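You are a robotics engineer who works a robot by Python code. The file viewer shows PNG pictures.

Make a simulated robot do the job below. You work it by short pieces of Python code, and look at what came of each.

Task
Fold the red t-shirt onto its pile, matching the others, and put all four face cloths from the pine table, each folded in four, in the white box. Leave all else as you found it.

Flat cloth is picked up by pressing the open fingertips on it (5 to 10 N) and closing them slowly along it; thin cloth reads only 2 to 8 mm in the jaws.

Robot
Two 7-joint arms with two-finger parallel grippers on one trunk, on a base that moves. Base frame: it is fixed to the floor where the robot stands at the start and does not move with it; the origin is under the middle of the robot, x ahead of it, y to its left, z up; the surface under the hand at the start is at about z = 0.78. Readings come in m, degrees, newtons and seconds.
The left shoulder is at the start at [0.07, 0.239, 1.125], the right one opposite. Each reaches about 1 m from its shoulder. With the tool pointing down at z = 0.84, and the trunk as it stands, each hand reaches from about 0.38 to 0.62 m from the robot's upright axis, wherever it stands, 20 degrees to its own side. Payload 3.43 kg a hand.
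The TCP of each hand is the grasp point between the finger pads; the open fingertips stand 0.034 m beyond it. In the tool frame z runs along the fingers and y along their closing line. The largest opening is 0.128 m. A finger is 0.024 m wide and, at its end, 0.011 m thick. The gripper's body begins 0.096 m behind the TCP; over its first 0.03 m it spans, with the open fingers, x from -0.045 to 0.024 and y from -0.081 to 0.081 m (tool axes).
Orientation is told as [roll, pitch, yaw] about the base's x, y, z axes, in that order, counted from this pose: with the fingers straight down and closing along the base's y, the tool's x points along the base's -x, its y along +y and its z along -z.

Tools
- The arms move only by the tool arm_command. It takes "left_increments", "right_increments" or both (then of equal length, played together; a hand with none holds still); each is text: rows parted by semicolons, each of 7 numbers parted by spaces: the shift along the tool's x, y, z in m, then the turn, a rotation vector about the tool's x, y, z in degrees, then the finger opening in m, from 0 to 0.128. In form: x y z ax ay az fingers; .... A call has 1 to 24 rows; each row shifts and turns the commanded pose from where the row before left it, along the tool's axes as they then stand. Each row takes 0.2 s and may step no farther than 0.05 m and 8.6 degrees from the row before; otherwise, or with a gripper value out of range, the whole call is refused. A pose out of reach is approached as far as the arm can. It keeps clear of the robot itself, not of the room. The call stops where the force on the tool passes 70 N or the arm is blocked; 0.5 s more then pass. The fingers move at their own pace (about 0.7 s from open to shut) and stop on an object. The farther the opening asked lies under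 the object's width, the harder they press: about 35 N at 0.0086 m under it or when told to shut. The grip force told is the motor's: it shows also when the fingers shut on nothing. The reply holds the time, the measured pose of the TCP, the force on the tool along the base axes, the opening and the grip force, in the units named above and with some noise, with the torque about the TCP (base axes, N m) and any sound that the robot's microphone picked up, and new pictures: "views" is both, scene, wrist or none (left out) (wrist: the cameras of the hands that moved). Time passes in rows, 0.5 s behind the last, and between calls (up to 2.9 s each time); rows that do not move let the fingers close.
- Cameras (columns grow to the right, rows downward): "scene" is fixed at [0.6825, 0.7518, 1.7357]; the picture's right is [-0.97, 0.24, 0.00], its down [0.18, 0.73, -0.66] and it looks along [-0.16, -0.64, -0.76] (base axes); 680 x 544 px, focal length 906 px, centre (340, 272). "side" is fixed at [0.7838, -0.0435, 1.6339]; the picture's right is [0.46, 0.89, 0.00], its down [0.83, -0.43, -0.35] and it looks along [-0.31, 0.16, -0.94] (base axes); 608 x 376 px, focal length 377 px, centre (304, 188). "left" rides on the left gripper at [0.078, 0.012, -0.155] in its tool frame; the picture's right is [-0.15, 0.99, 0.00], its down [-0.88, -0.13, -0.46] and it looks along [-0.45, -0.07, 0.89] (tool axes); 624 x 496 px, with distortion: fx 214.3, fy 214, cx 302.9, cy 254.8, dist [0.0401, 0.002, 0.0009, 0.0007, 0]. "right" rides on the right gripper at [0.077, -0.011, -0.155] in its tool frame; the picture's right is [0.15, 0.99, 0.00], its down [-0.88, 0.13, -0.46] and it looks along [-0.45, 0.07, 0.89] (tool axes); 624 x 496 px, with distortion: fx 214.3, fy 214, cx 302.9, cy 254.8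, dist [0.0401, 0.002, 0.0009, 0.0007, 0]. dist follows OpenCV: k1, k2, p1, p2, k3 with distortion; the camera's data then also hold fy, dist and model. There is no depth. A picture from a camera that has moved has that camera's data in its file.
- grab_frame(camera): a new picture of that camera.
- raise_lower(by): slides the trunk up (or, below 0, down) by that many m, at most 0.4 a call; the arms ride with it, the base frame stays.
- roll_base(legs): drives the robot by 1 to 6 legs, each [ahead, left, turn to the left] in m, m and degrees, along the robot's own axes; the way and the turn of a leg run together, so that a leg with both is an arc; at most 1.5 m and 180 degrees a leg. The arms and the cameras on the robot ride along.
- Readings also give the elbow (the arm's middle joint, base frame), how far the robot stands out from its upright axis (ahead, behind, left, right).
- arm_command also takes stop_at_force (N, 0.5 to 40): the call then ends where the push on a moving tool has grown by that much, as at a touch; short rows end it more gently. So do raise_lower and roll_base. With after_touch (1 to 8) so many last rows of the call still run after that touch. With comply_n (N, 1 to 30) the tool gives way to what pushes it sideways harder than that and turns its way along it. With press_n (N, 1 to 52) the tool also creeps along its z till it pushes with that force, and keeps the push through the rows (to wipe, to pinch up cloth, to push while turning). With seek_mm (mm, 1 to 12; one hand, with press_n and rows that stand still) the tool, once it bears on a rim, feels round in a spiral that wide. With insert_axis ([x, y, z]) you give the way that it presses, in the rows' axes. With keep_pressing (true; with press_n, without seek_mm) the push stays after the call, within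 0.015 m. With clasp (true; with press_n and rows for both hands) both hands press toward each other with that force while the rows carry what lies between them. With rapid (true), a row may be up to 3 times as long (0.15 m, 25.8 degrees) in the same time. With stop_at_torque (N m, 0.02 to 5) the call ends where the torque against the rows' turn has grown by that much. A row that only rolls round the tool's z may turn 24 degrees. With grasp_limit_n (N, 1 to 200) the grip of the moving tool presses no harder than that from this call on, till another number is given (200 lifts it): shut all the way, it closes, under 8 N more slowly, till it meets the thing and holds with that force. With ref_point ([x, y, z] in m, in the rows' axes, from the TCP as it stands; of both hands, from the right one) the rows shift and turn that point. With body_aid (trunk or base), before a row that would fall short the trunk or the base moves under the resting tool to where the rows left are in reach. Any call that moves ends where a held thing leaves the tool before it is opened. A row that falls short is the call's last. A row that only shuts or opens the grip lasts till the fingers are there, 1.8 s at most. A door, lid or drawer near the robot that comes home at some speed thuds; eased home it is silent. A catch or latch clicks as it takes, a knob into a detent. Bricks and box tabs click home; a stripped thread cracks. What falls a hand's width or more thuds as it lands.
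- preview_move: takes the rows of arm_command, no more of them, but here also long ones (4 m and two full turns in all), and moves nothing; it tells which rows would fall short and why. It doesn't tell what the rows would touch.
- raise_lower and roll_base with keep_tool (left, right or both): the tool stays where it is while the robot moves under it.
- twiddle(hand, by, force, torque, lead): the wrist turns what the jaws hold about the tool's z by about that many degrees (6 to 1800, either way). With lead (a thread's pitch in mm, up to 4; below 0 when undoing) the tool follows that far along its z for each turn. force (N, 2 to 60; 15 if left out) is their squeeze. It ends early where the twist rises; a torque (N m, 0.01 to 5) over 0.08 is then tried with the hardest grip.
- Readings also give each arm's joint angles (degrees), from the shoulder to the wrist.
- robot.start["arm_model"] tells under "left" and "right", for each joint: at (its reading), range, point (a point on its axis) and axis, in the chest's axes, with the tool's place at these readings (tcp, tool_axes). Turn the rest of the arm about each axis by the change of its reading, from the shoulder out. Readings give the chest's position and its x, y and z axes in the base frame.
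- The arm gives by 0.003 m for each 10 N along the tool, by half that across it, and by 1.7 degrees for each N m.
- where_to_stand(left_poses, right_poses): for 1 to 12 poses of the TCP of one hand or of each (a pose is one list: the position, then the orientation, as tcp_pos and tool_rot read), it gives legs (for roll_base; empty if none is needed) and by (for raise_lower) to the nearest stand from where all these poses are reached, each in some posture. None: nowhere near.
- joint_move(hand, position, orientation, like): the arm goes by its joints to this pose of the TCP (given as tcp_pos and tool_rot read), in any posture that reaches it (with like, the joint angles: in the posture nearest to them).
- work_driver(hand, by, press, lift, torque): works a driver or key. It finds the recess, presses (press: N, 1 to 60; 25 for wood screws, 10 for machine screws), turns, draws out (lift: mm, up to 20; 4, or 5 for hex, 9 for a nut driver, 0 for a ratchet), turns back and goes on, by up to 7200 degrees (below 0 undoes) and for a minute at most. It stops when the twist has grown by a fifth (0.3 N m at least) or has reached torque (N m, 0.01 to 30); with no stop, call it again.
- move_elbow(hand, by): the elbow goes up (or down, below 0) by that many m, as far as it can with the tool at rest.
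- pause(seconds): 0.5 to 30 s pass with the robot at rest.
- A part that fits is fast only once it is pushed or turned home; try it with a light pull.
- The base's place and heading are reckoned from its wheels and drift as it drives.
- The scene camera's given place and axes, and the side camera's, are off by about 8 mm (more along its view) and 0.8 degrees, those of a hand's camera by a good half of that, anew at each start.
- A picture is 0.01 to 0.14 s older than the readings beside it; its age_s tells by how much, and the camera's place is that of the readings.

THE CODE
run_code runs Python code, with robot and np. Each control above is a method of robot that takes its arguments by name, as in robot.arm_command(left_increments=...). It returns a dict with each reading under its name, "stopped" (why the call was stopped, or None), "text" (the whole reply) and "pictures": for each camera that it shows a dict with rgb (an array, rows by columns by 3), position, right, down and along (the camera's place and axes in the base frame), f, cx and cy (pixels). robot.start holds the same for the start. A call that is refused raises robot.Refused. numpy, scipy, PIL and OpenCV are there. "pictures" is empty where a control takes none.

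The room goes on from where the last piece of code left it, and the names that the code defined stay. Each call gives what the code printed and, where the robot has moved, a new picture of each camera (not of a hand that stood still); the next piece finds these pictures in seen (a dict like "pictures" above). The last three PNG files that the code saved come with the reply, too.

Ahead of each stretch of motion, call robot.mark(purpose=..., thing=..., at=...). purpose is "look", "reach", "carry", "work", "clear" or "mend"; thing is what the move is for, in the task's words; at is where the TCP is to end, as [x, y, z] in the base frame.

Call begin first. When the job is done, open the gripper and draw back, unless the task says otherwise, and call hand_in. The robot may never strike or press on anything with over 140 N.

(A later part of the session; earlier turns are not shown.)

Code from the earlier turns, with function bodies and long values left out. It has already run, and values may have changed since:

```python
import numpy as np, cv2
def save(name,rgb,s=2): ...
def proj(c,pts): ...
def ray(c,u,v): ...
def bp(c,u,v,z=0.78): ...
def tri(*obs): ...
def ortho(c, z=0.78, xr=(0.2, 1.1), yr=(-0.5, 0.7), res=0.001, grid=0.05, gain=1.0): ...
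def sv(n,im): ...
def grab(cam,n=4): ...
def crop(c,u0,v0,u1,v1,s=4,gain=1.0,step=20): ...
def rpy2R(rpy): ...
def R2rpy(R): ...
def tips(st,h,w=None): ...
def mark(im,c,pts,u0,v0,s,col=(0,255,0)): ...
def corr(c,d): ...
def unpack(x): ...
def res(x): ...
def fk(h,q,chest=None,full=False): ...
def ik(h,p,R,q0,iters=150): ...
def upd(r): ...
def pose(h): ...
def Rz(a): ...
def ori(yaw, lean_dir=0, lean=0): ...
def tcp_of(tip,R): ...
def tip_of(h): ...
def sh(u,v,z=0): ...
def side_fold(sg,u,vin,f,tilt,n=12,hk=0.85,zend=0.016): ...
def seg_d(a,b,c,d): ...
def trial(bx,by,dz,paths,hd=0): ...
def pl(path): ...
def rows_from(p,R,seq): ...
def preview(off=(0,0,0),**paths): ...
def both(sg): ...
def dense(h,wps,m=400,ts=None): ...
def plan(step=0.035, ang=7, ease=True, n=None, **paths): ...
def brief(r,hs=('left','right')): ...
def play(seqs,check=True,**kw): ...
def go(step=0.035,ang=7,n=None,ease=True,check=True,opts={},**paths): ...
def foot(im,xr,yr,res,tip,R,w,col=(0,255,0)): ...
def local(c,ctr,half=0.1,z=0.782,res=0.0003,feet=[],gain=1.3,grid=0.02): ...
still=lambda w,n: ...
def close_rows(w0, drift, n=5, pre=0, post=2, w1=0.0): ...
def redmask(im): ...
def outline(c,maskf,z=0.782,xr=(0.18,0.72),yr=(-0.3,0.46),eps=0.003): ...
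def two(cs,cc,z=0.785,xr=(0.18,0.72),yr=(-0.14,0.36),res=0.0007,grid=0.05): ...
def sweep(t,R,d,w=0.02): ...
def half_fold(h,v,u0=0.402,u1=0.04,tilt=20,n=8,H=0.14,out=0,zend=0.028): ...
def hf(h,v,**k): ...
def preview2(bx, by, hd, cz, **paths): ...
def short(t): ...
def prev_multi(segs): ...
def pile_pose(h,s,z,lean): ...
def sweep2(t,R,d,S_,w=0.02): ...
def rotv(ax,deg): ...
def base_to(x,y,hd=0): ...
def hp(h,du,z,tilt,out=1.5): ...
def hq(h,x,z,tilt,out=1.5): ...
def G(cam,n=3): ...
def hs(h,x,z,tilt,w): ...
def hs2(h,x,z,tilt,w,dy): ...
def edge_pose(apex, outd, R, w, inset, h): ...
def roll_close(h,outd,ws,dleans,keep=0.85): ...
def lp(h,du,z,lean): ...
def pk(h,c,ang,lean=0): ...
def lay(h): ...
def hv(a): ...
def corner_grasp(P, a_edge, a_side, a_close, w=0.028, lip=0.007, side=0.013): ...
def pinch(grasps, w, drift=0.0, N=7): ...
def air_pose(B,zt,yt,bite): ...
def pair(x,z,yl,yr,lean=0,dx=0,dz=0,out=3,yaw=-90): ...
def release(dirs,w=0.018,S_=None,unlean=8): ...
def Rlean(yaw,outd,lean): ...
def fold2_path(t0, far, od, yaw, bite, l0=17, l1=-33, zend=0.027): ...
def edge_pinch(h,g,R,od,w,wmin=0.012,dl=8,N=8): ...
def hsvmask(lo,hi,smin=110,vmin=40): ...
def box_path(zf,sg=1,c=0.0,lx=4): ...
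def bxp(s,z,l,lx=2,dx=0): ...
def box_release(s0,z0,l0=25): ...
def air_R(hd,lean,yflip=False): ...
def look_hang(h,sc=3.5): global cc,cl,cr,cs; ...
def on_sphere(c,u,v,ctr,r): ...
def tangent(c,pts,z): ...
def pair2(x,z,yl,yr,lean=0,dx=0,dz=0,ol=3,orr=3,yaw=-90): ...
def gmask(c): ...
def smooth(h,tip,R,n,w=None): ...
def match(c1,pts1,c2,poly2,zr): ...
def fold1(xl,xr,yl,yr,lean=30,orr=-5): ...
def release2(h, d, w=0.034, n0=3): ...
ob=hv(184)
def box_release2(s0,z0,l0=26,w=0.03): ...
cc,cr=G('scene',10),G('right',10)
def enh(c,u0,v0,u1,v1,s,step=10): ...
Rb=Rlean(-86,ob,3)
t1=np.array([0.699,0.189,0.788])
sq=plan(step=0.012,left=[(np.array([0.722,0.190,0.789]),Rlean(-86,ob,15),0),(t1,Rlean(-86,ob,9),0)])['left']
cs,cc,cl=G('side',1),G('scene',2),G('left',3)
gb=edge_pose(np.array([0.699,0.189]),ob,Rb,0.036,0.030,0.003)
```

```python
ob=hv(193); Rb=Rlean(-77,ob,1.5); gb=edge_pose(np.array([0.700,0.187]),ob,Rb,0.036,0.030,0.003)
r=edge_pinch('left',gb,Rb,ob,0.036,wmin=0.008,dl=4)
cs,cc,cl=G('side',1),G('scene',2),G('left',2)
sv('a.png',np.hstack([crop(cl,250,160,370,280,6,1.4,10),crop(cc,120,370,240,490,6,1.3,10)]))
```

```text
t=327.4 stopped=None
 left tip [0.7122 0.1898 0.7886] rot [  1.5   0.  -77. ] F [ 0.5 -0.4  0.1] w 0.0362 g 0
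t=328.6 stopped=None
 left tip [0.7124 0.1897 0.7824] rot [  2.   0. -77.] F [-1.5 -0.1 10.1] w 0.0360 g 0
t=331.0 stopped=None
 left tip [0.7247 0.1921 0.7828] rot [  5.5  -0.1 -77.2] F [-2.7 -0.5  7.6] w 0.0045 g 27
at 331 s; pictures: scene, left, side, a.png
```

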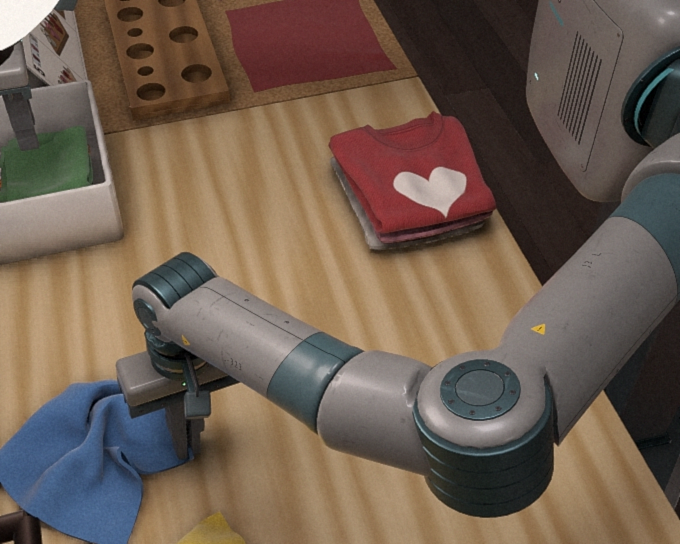

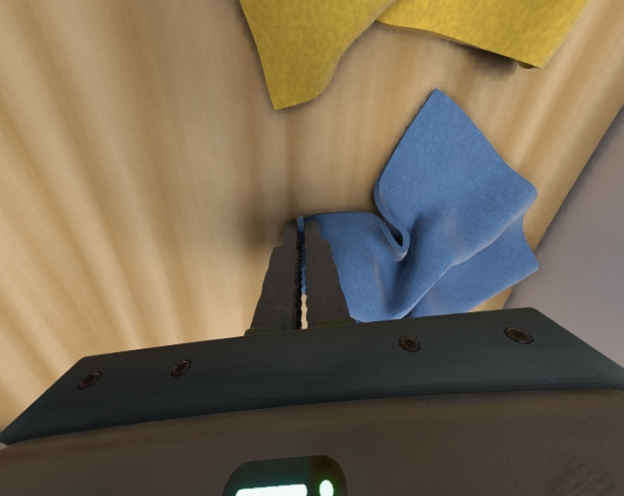

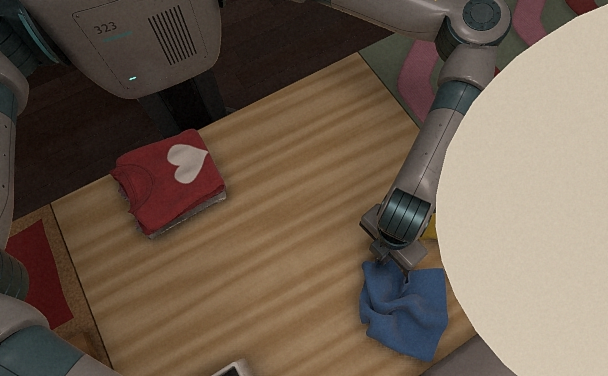

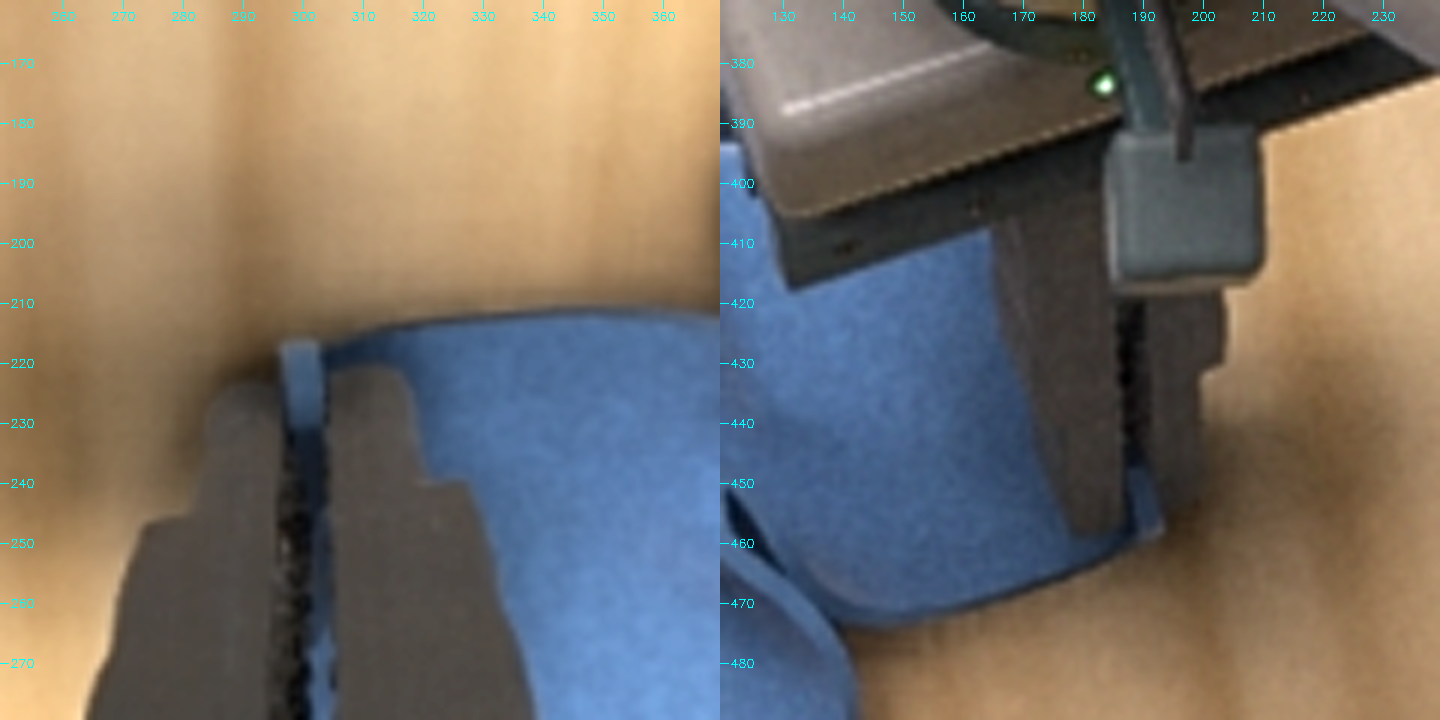

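```python
Lw=[(np.array([0.718,0.185,0.86]),ori(-77,193,4),0),(np.array([0.675,0.145,0.99]),ori(-77,193,4),0),(np.array([0.605,0.08,1.125]),ori(-77,193,4),0)]
Rw=[(np.array([0.80,-0.205,0.95]),ori(-15,90,3),0.03),(np.array([0.69,-0.155,0.945]),air_R(115,32,True),0.03),(np.array([0.615,-0.11,0.935]),air_R(88,64,True),0.03)]
sq=plan(step=0.026,ang=7,left=Lw,right=Rw)
robot.mark(purpose='work',thing='blue face cloth, let it hang by one corner',at=list(sq['left'][-1][0]))
r=play(sq); look_hang('left')
```

```text
t=336.4 stopped=None
 left tip [0.6043 0.0812 1.1206] rot [  3.8   0.1 -77.1] F [ 0.  -0.1 -0.5] w 0.0044 g 26
 right tip [ 0.6149 -0.1088  0.9346] rot [ -0.1  64.1 -92.1] F [ 5.1  7.1 -1.5] w 0.0301 g 0
at 337 s; pictures: scene, right, left, side, a.png, b.png
```

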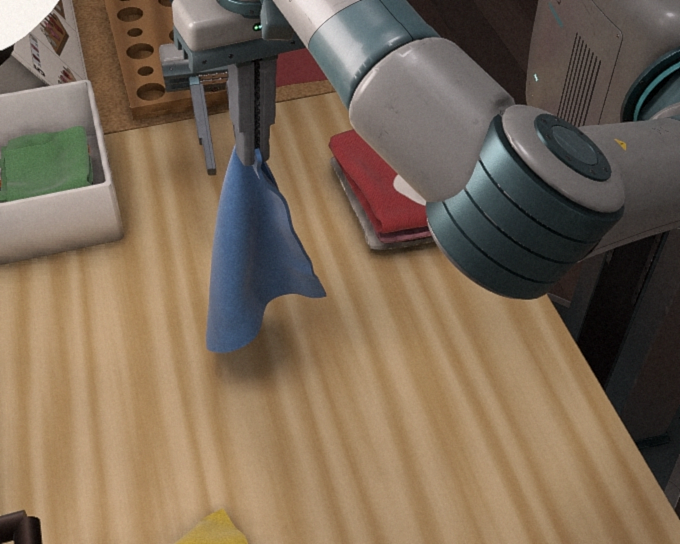

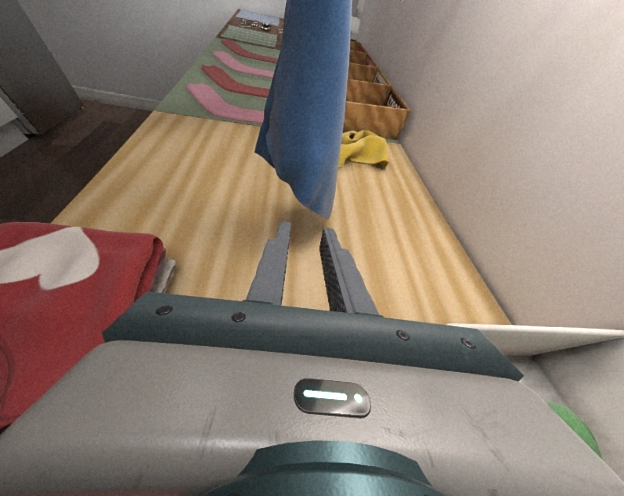

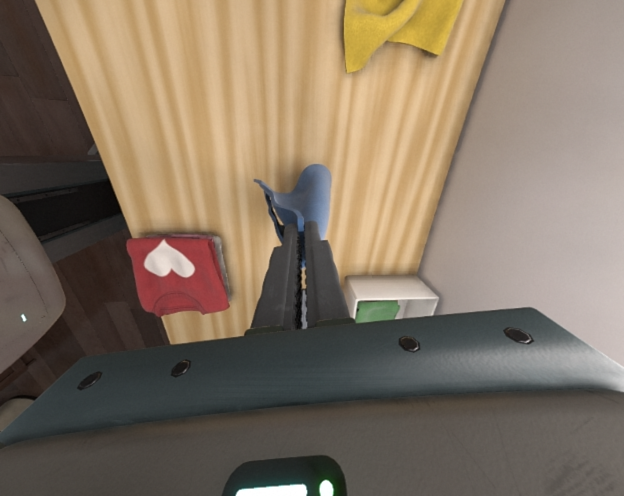

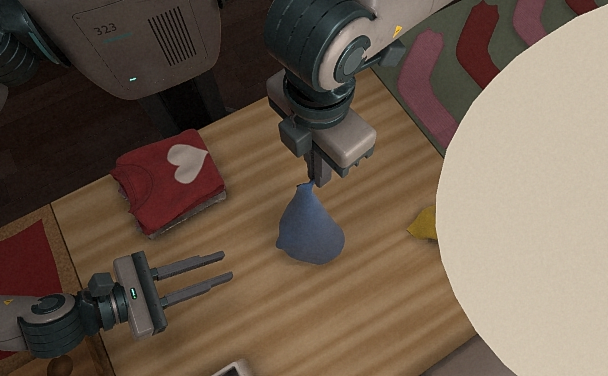

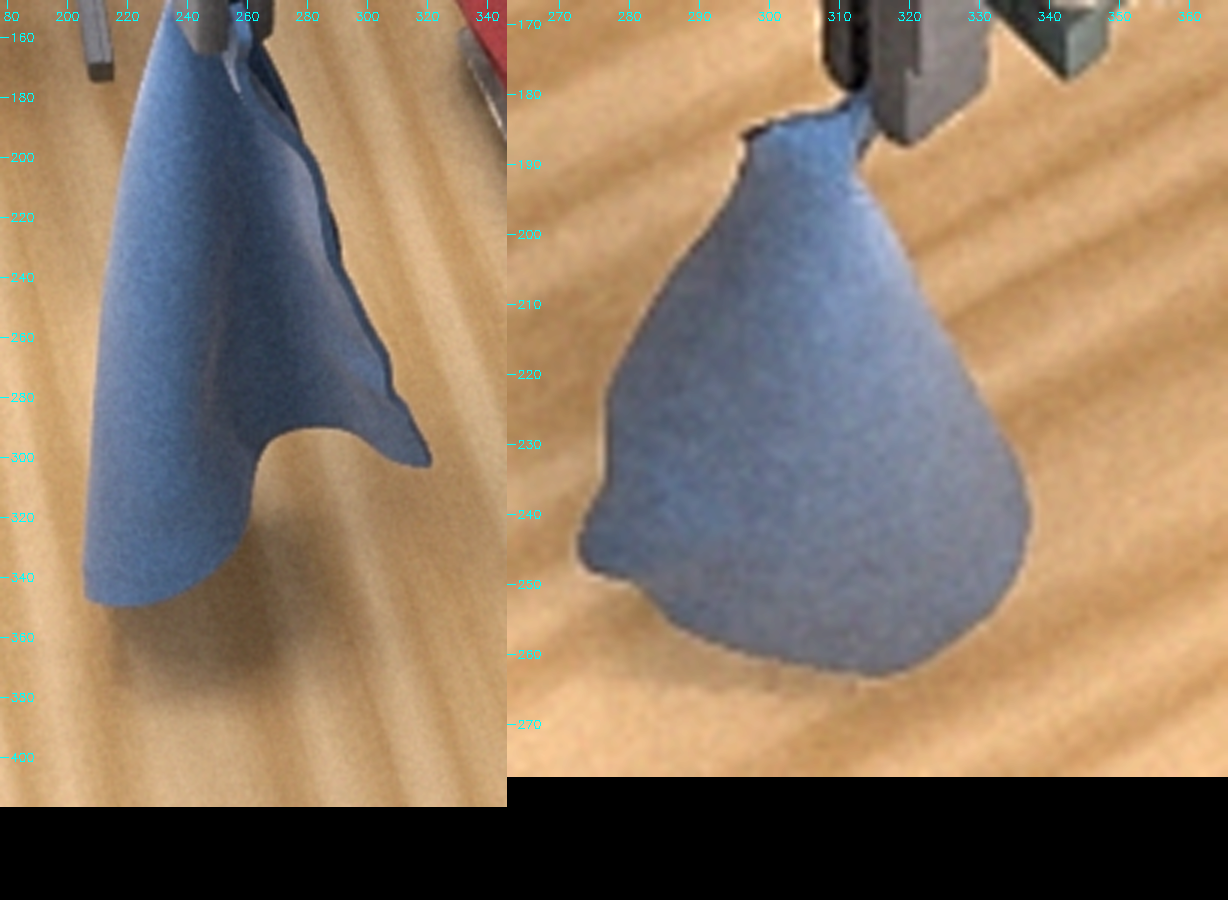

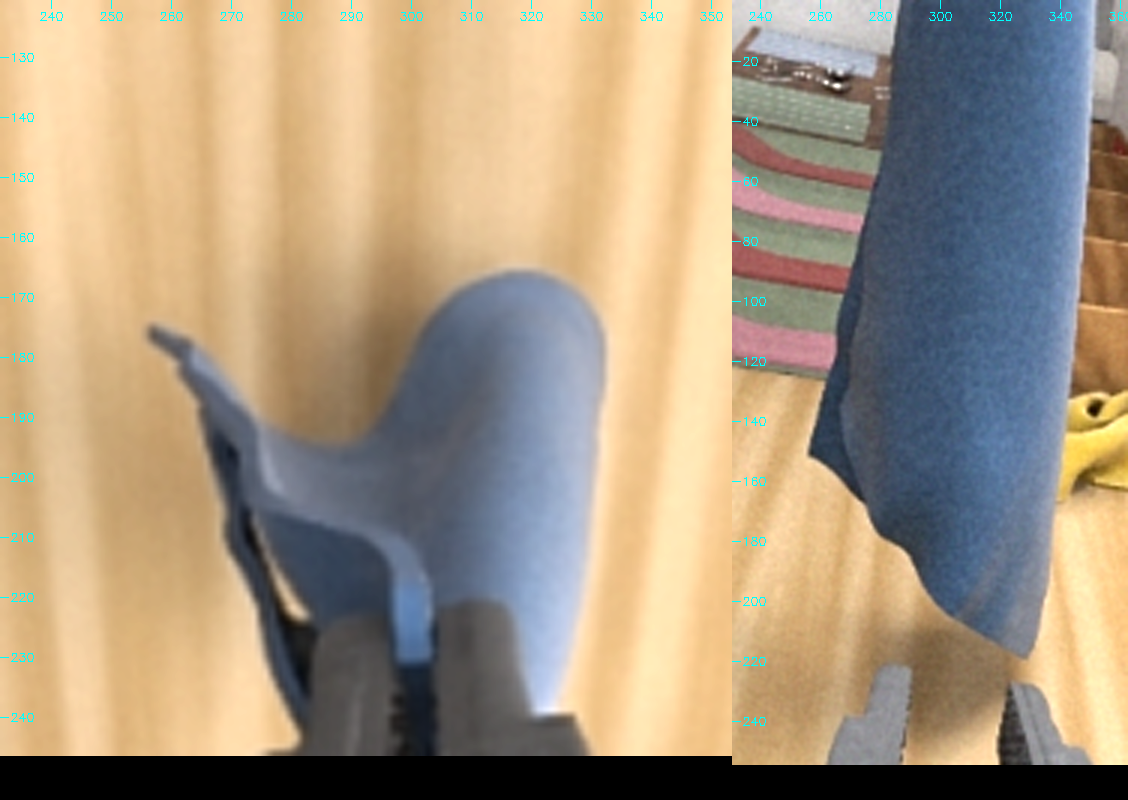

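```python
print(tri((cc,321,302),(cl,256.5,175.5),(cr,256,151)), tri((cl,262,182),(cc,308,276)))
s=smooth('left',[0.55,0.055,1.112],ori(12,12,20),18)
for p,R,w in s[::3]+[s[-1]]:
    wr=p-R[:,2]*0.27; print((wr).round(3),round(float(np.hypot(wr[0]-0.85,wr[1]-0.19)),3),end=' | ')
robot.mark(purpose='work',thing='blue face cloth, turn its next corner to the right hand',at=list(s[-1][0]))
r=play({'left':s}); upd(robot.pause(seconds=1.0)); look_hang('left')
```

```text
(array([0.5379, 0.0999, 0.8968]), [0.0038726577456276823, 0.0014308234965570105, 0.0030080253879629128]) (array([0.5525, 0.0949, 0.9393]), [0.0019786389634709645, 0.001978638963470903])
[0.585 0.075 1.424] 0.288 | [0.591 0.068 1.424] 0.286 | [0.608 0.055 1.423] 0.277 | [0.632 0.053 1.416] 0.257 | [0.647 0.065 1.405] 0.238 | [0.651 0.074 1.399] 0.23 | [0.652 0.077 1.398] 0.228 | Traceback (most recent call last):
  File "code127", line 7, in <module>
    r=play({'left':s}); upd(robot.pause(seconds=1.0)); look_hang('left')
  File "code10", line 40, in play
    r=upd(robot.arm_command(**inc,**kw))
          ~~~~~~~~~~~~~~~~~^^^^^^^^^^^^
Refused: row 8 steps farther than a row can; nothing moved
at 337 s; pictures: scene, side
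```

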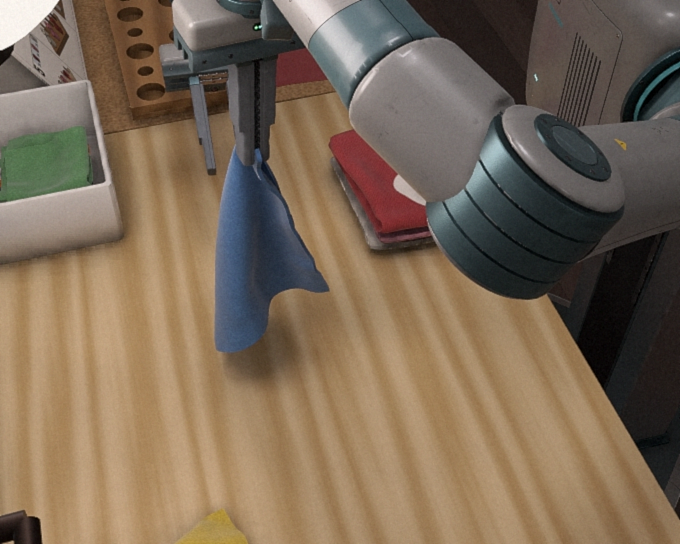

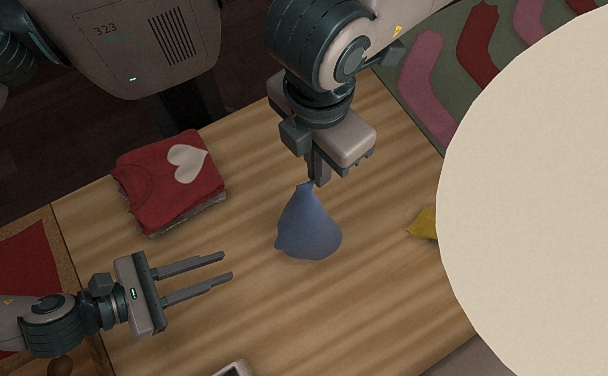

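```python
s=smooth('left',[0.55,0.055,1.112],ori(12,12,20),22)
r=play({'left':s}); upd(robot.pause(seconds=1.0)); look_hang('left')
```

```text
t=344.8 stopped=None
 left tip [0.5499 0.054  1.1119] rot [-0.1 19.7 12.1] F [0.5 0.2 0.4] w 0.0043 g 26
at 346 s; pictures: scene, left, side, a.png, b.png
```

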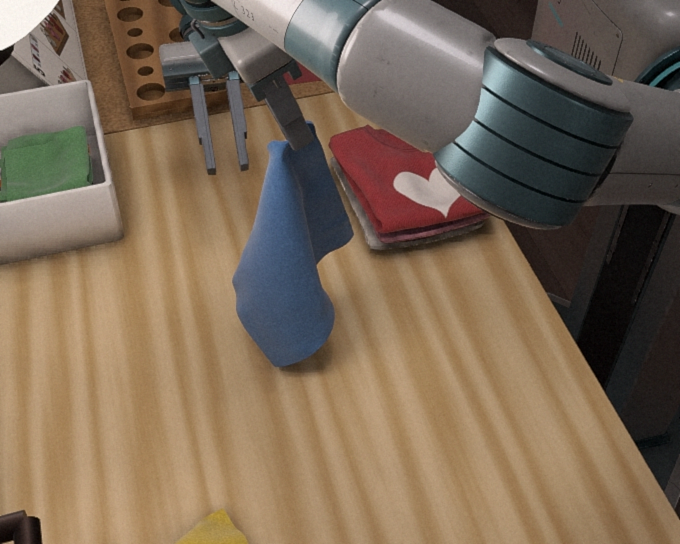

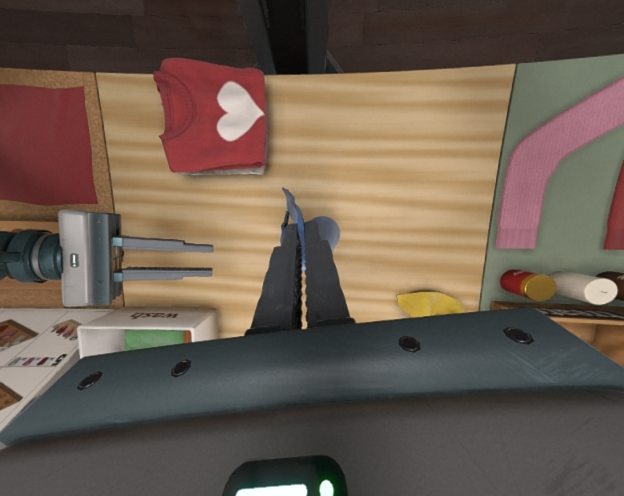

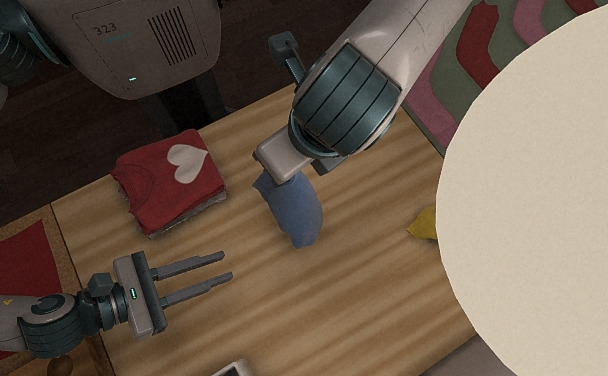

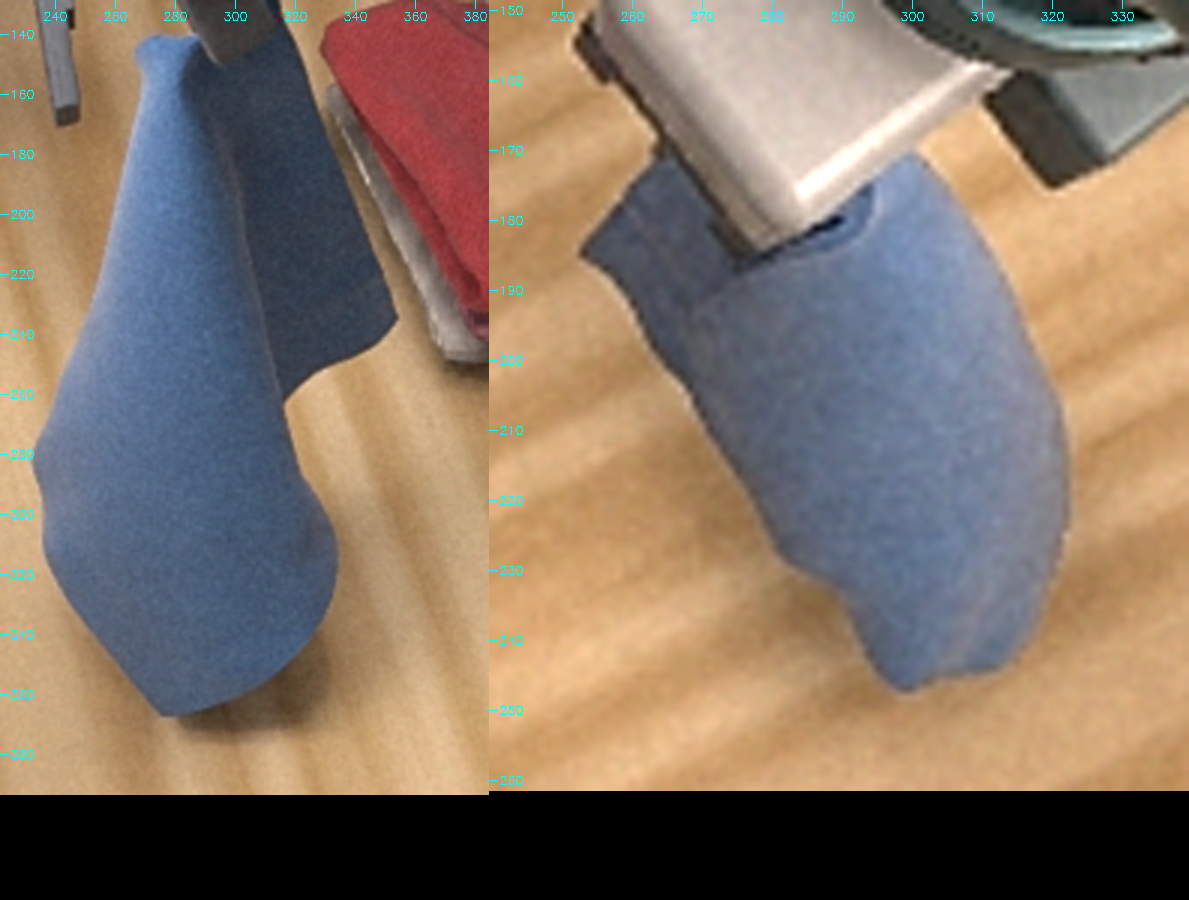

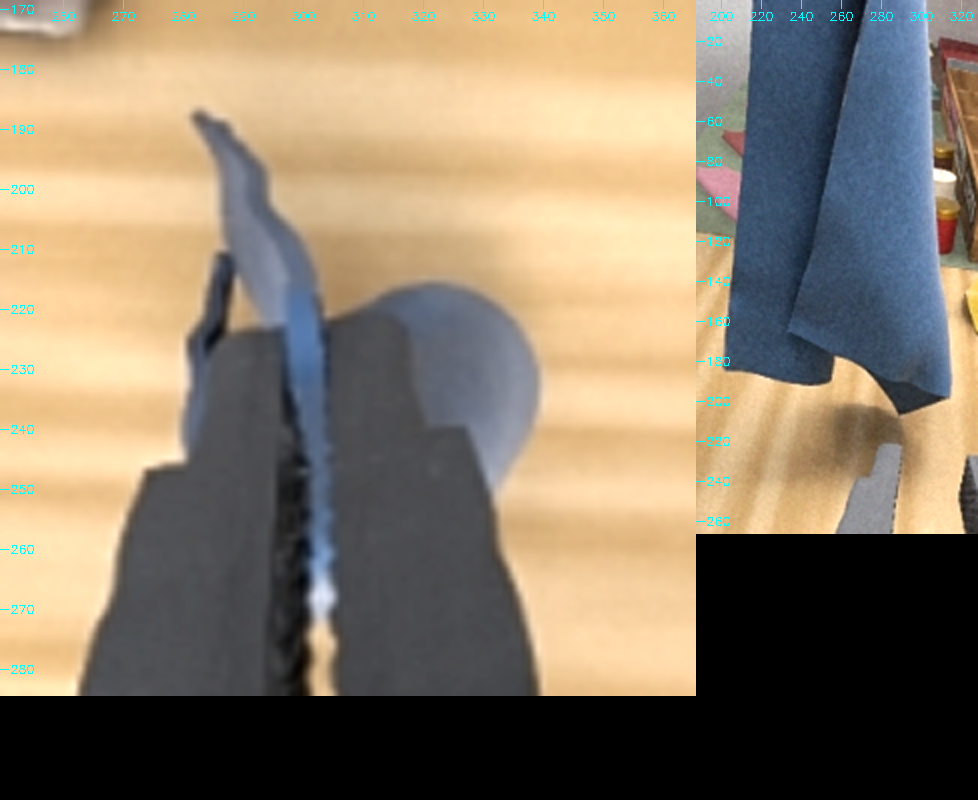

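```python
cs,cc,cl,cr=G('side',1),G('scene',1),G('left',1),G('right',1)
sv('a.png',np.hstack([crop(cl,265,175,345,275,8,1.3,10),crop(cr,190,40,330,240,4,1.5,10)]))
print('D',tri((cl,287,211),(cr,234,164)))
print('B',tri((cl,282,187),(cr,202,184),(cs,252.5,185),(cc,353,235)))
print('D upper'); match(cr,[(238,145),(243,125),(250,95),(258,50)],cl,[(287,211),(285,218),(282,225),(281,235),(280,245)],(0.88,1.1))
print('D lower'); match(cr,[(245,172),(256,177),(270,182),(285,188),(300,190),(313,196)],cs,[(266,203),(272,216),(281,228),(289,232),(294,243),(299,247)],(0.8,0.96))
print('B lower'); match(cr,[(212,186),(225,188),(240,190),(254,190)],cl,[(282,187),(286,195),(288,207),(291,215),(296,222)],(0.8,0.96))
```

```text
D (array([0.5203, 0.0157, 0.9224]), [0.00038640248698623394, 0.0003864024869863516])
B (array([0.4773, 0.0018, 0.8935]), [0.0013746891006275145, 0.0010555968655711425, 0.0006916278967657114, 0.001294893581560262])
D upper
(238, 145) [0.5273 0.0182 0.947 ] 0.33
(243, 125) [0.5356 0.0178 0.971 ] 0.64
(250, 95) [0.5451 0.0198 1.    ] 0.15
(258, 50) [0.5542 0.023  1.034 ] 0.84
D lower
(245, 172) [0.535  0.0082 0.918 ] 0.27
(256, 177) [0.5491 0.0079 0.913 ] 0.11
(270, 182) [0.5678 0.0082 0.908 ] 0.17
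(285, 188) [0.5888 0.013  0.898 ] 0.06
(300, 190) [0.6112 0.0237 0.89  ] 0.21
(313, 196) [0.633  0.0278 0.879 ] 0.11
B lower
(212, 186) [0.4881 0.0065 0.89  ] 0.27
(225, 188) [0.504 0.011 0.886] 0.08
(240, 190) [0.5232 0.0173 0.881 ] 0.23
(254, 190) [0.5414 0.0293 0.875 ] 1.68
at 346 s; pictures: a.png
```

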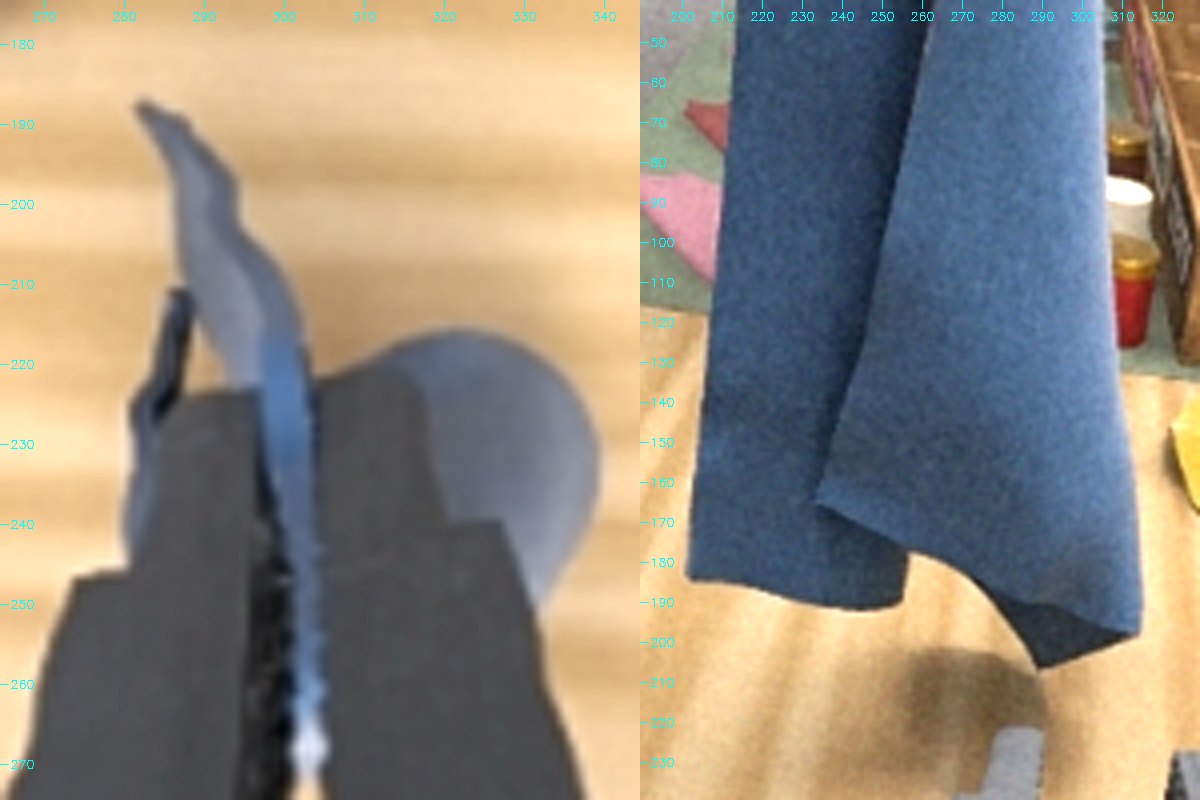

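```python
s=smooth('left',[0.615,0.08,1.105],ori(45,225,25),16)
r=play({'left':s}); upd(robot.pause(seconds=1.5)); look_hang('left')
```

```text
t=349.7 stopped=None
 left tip [0.6151 0.0799 1.1057] rot [  0.2 -24.9  44.8] F [-0.2  0.  -0.4] w 0.0043 g 25
at 352 s; pictures: scene, left, side, a.png, b.png
```

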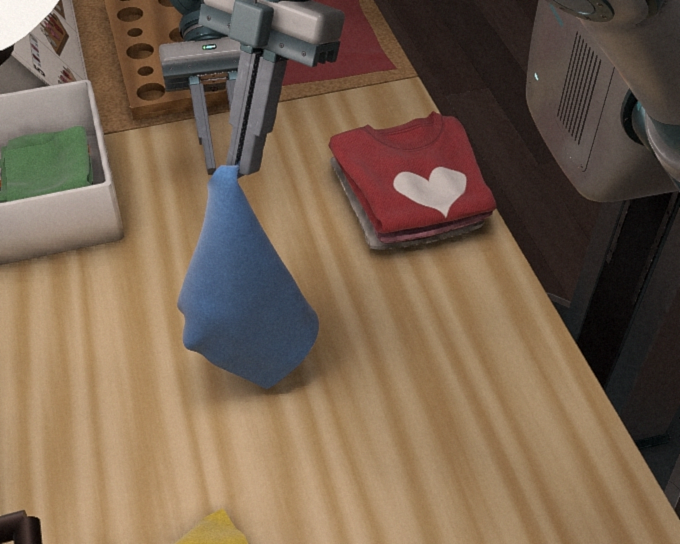

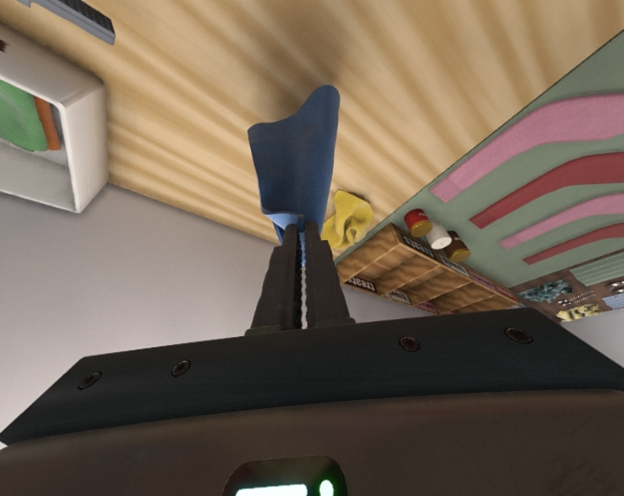

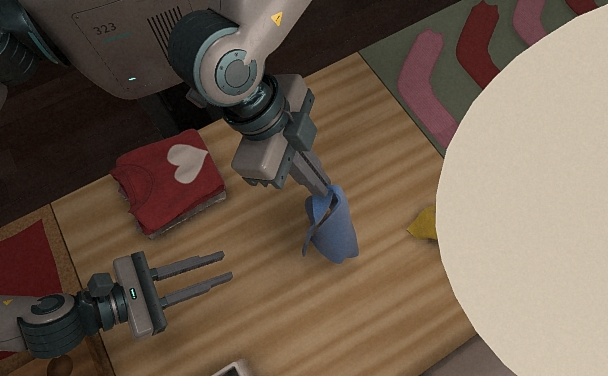

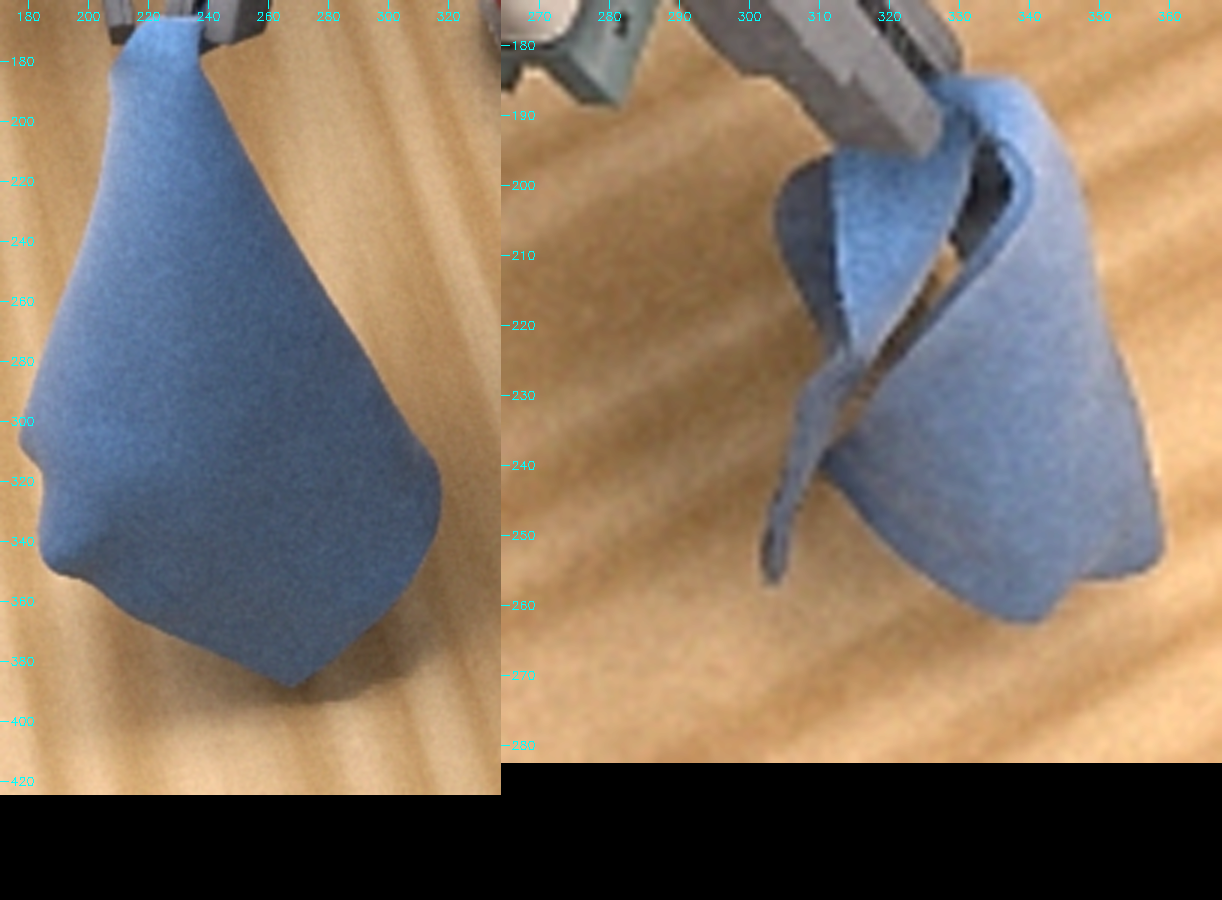

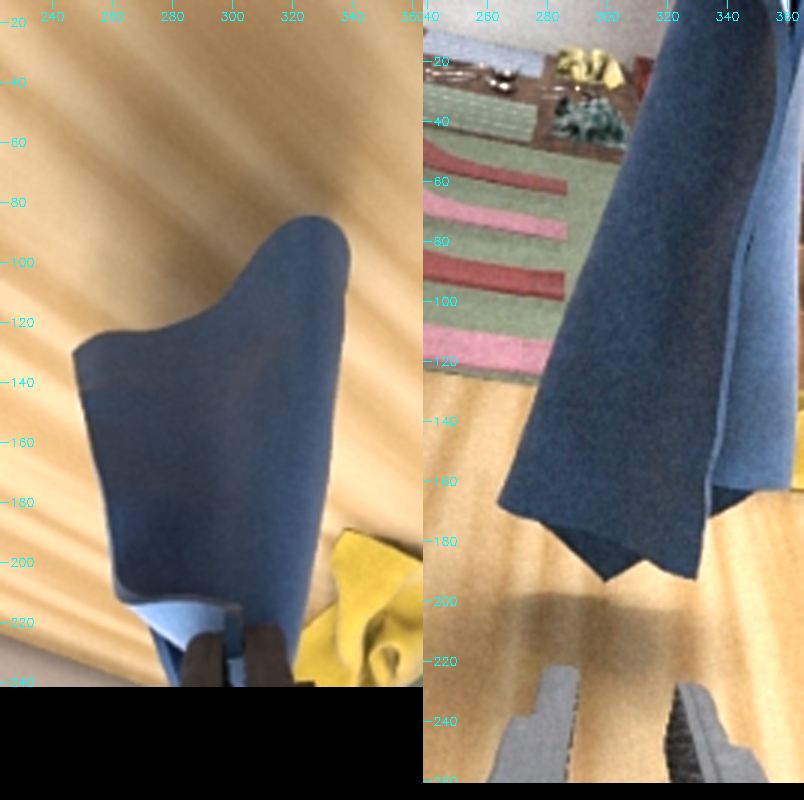

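```python
cs,cc,cl,cr=G('side',2),G('scene',2),G('left',2),G('right',2)
sv('a.png',np.hstack([crop(cs,290,180,370,280,8,1.8,10),crop(cr,255,70,375,210,6,1.6,10)[:800]]))
sv('b.png',crop(cl,235,75,350,230,6,1.6,10))
Bp,e=tri((cs,303.5,256.5),(cr,329.5,192),(cl,247,131)); print('B',Bp,e)
print('D',tri((cs,310,240),(cr,335,161)))
print('upper'); match(cl,[(249,145),(252,160),(256,178),(260,198)],cr,[(329.5,192),(332,175),(334,160),(338,135),(341,110),(345,85),(351,55)],(0.86,1.1))
print('lower'); match(cl,[(253,126),(262,123.5),(275,122.5),(288,118),(298,111)],cr,[(329.5,192),(320,189),(312,186),(300,181),(287,177),(275,172),(264,166)],(0.82,0.95))
```

```text
B [0.6586 0.0286 0.8888] [0.0015617231598564858, 0.001506814396273282, 0.0002929797165326065]
D (array([0.6506, 0.0473, 0.9313]), [0.0059440128977501575, 0.005944012897750189])
upper
(249, 145) [0.6518 0.0329 0.938 ] 0.18
(252, 160) [0.6484 0.0383 0.975 ] 0.13
(256, 178) [0.6446 0.0443 1.013 ] 0.02
(260, 198) [0.648  0.0526 1.039 ] 4.08
lower
(253, 126) [0.6478 0.033  0.888 ] 0.17
(262, 123.5) [0.6388 0.0425 0.884 ] 0.09
(275, 122.5) [0.6291 0.0587 0.876 ] 0.02
(288, 118) [0.614 0.072 0.872] 0.1
(298, 111) [0.5984 0.0793 0.87  ] 0.1
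at 352 s; pictures: a.png, b.png
```

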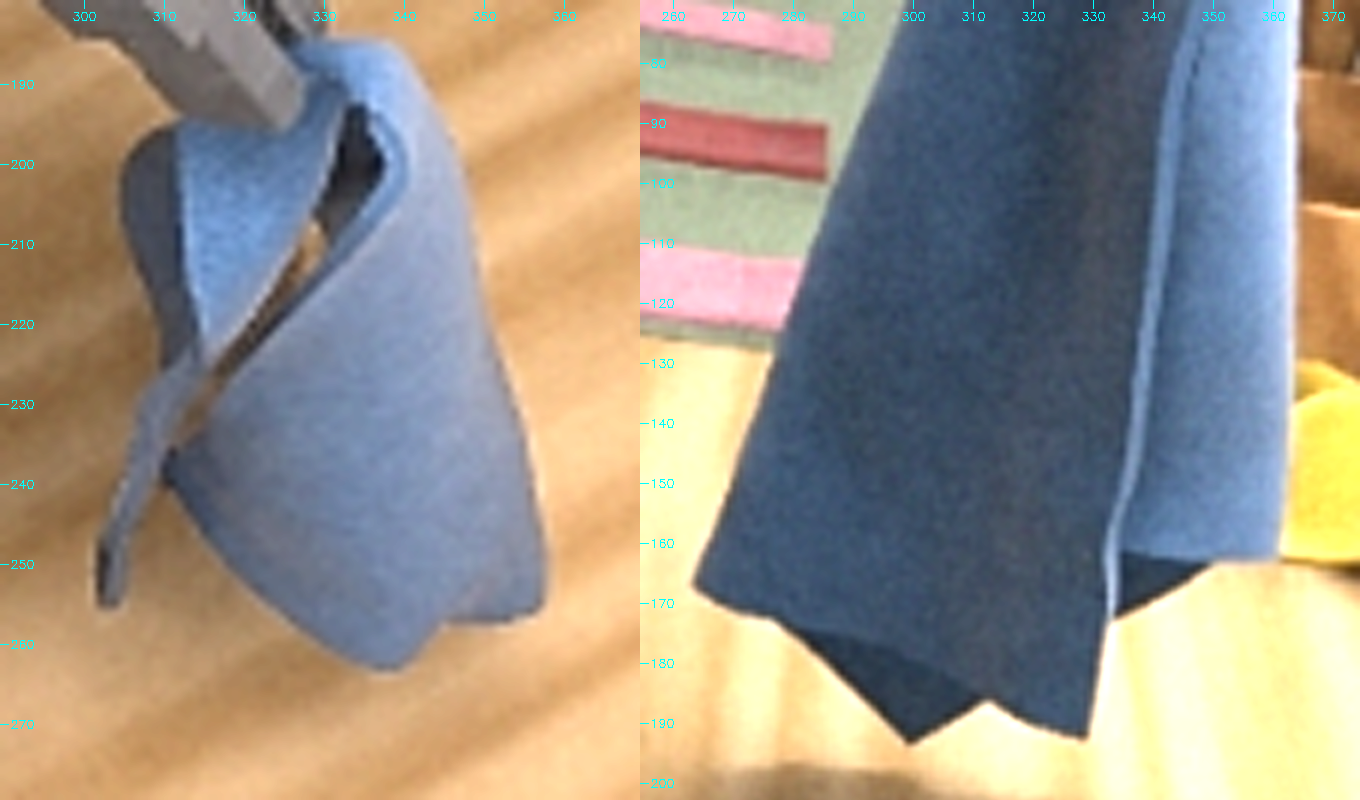

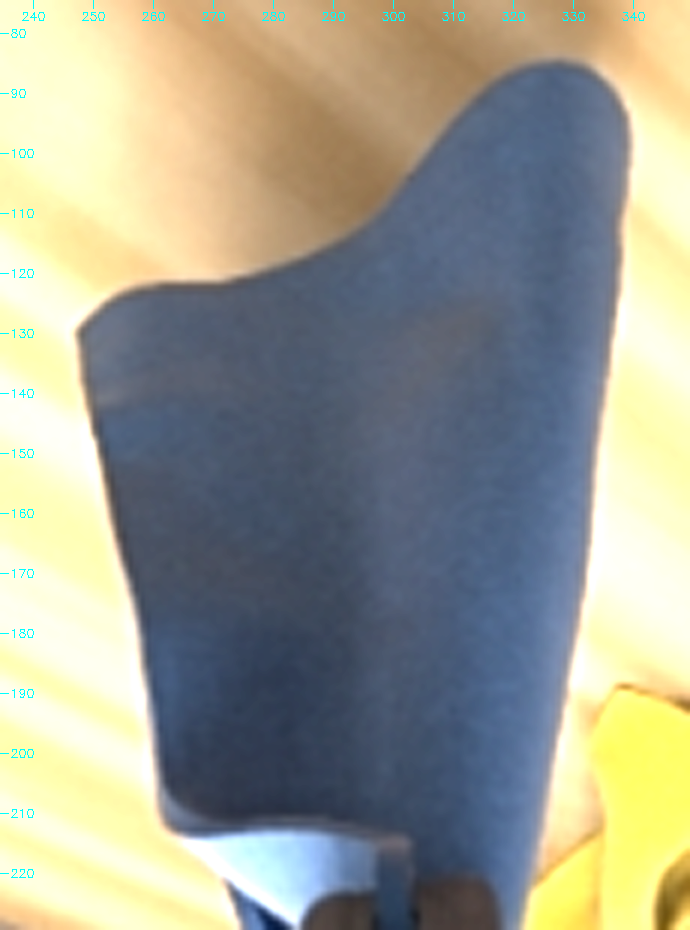

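```python
s=smooth('left',[0.595,0.09,1.106],ori(86,88,24),18)
r=play({'left':s}); upd(robot.pause(seconds=1.0)); look_hang('left')
```

```text
t=355.5 stopped=None
 left tip [0.595  0.0909 1.1057] rot [-1.1 24.  85.5] F [ 0.5 -0.6  0. ] w 0.0043 g 26
at 357 s; pictures: scene, left, side, a.png, b.png
```

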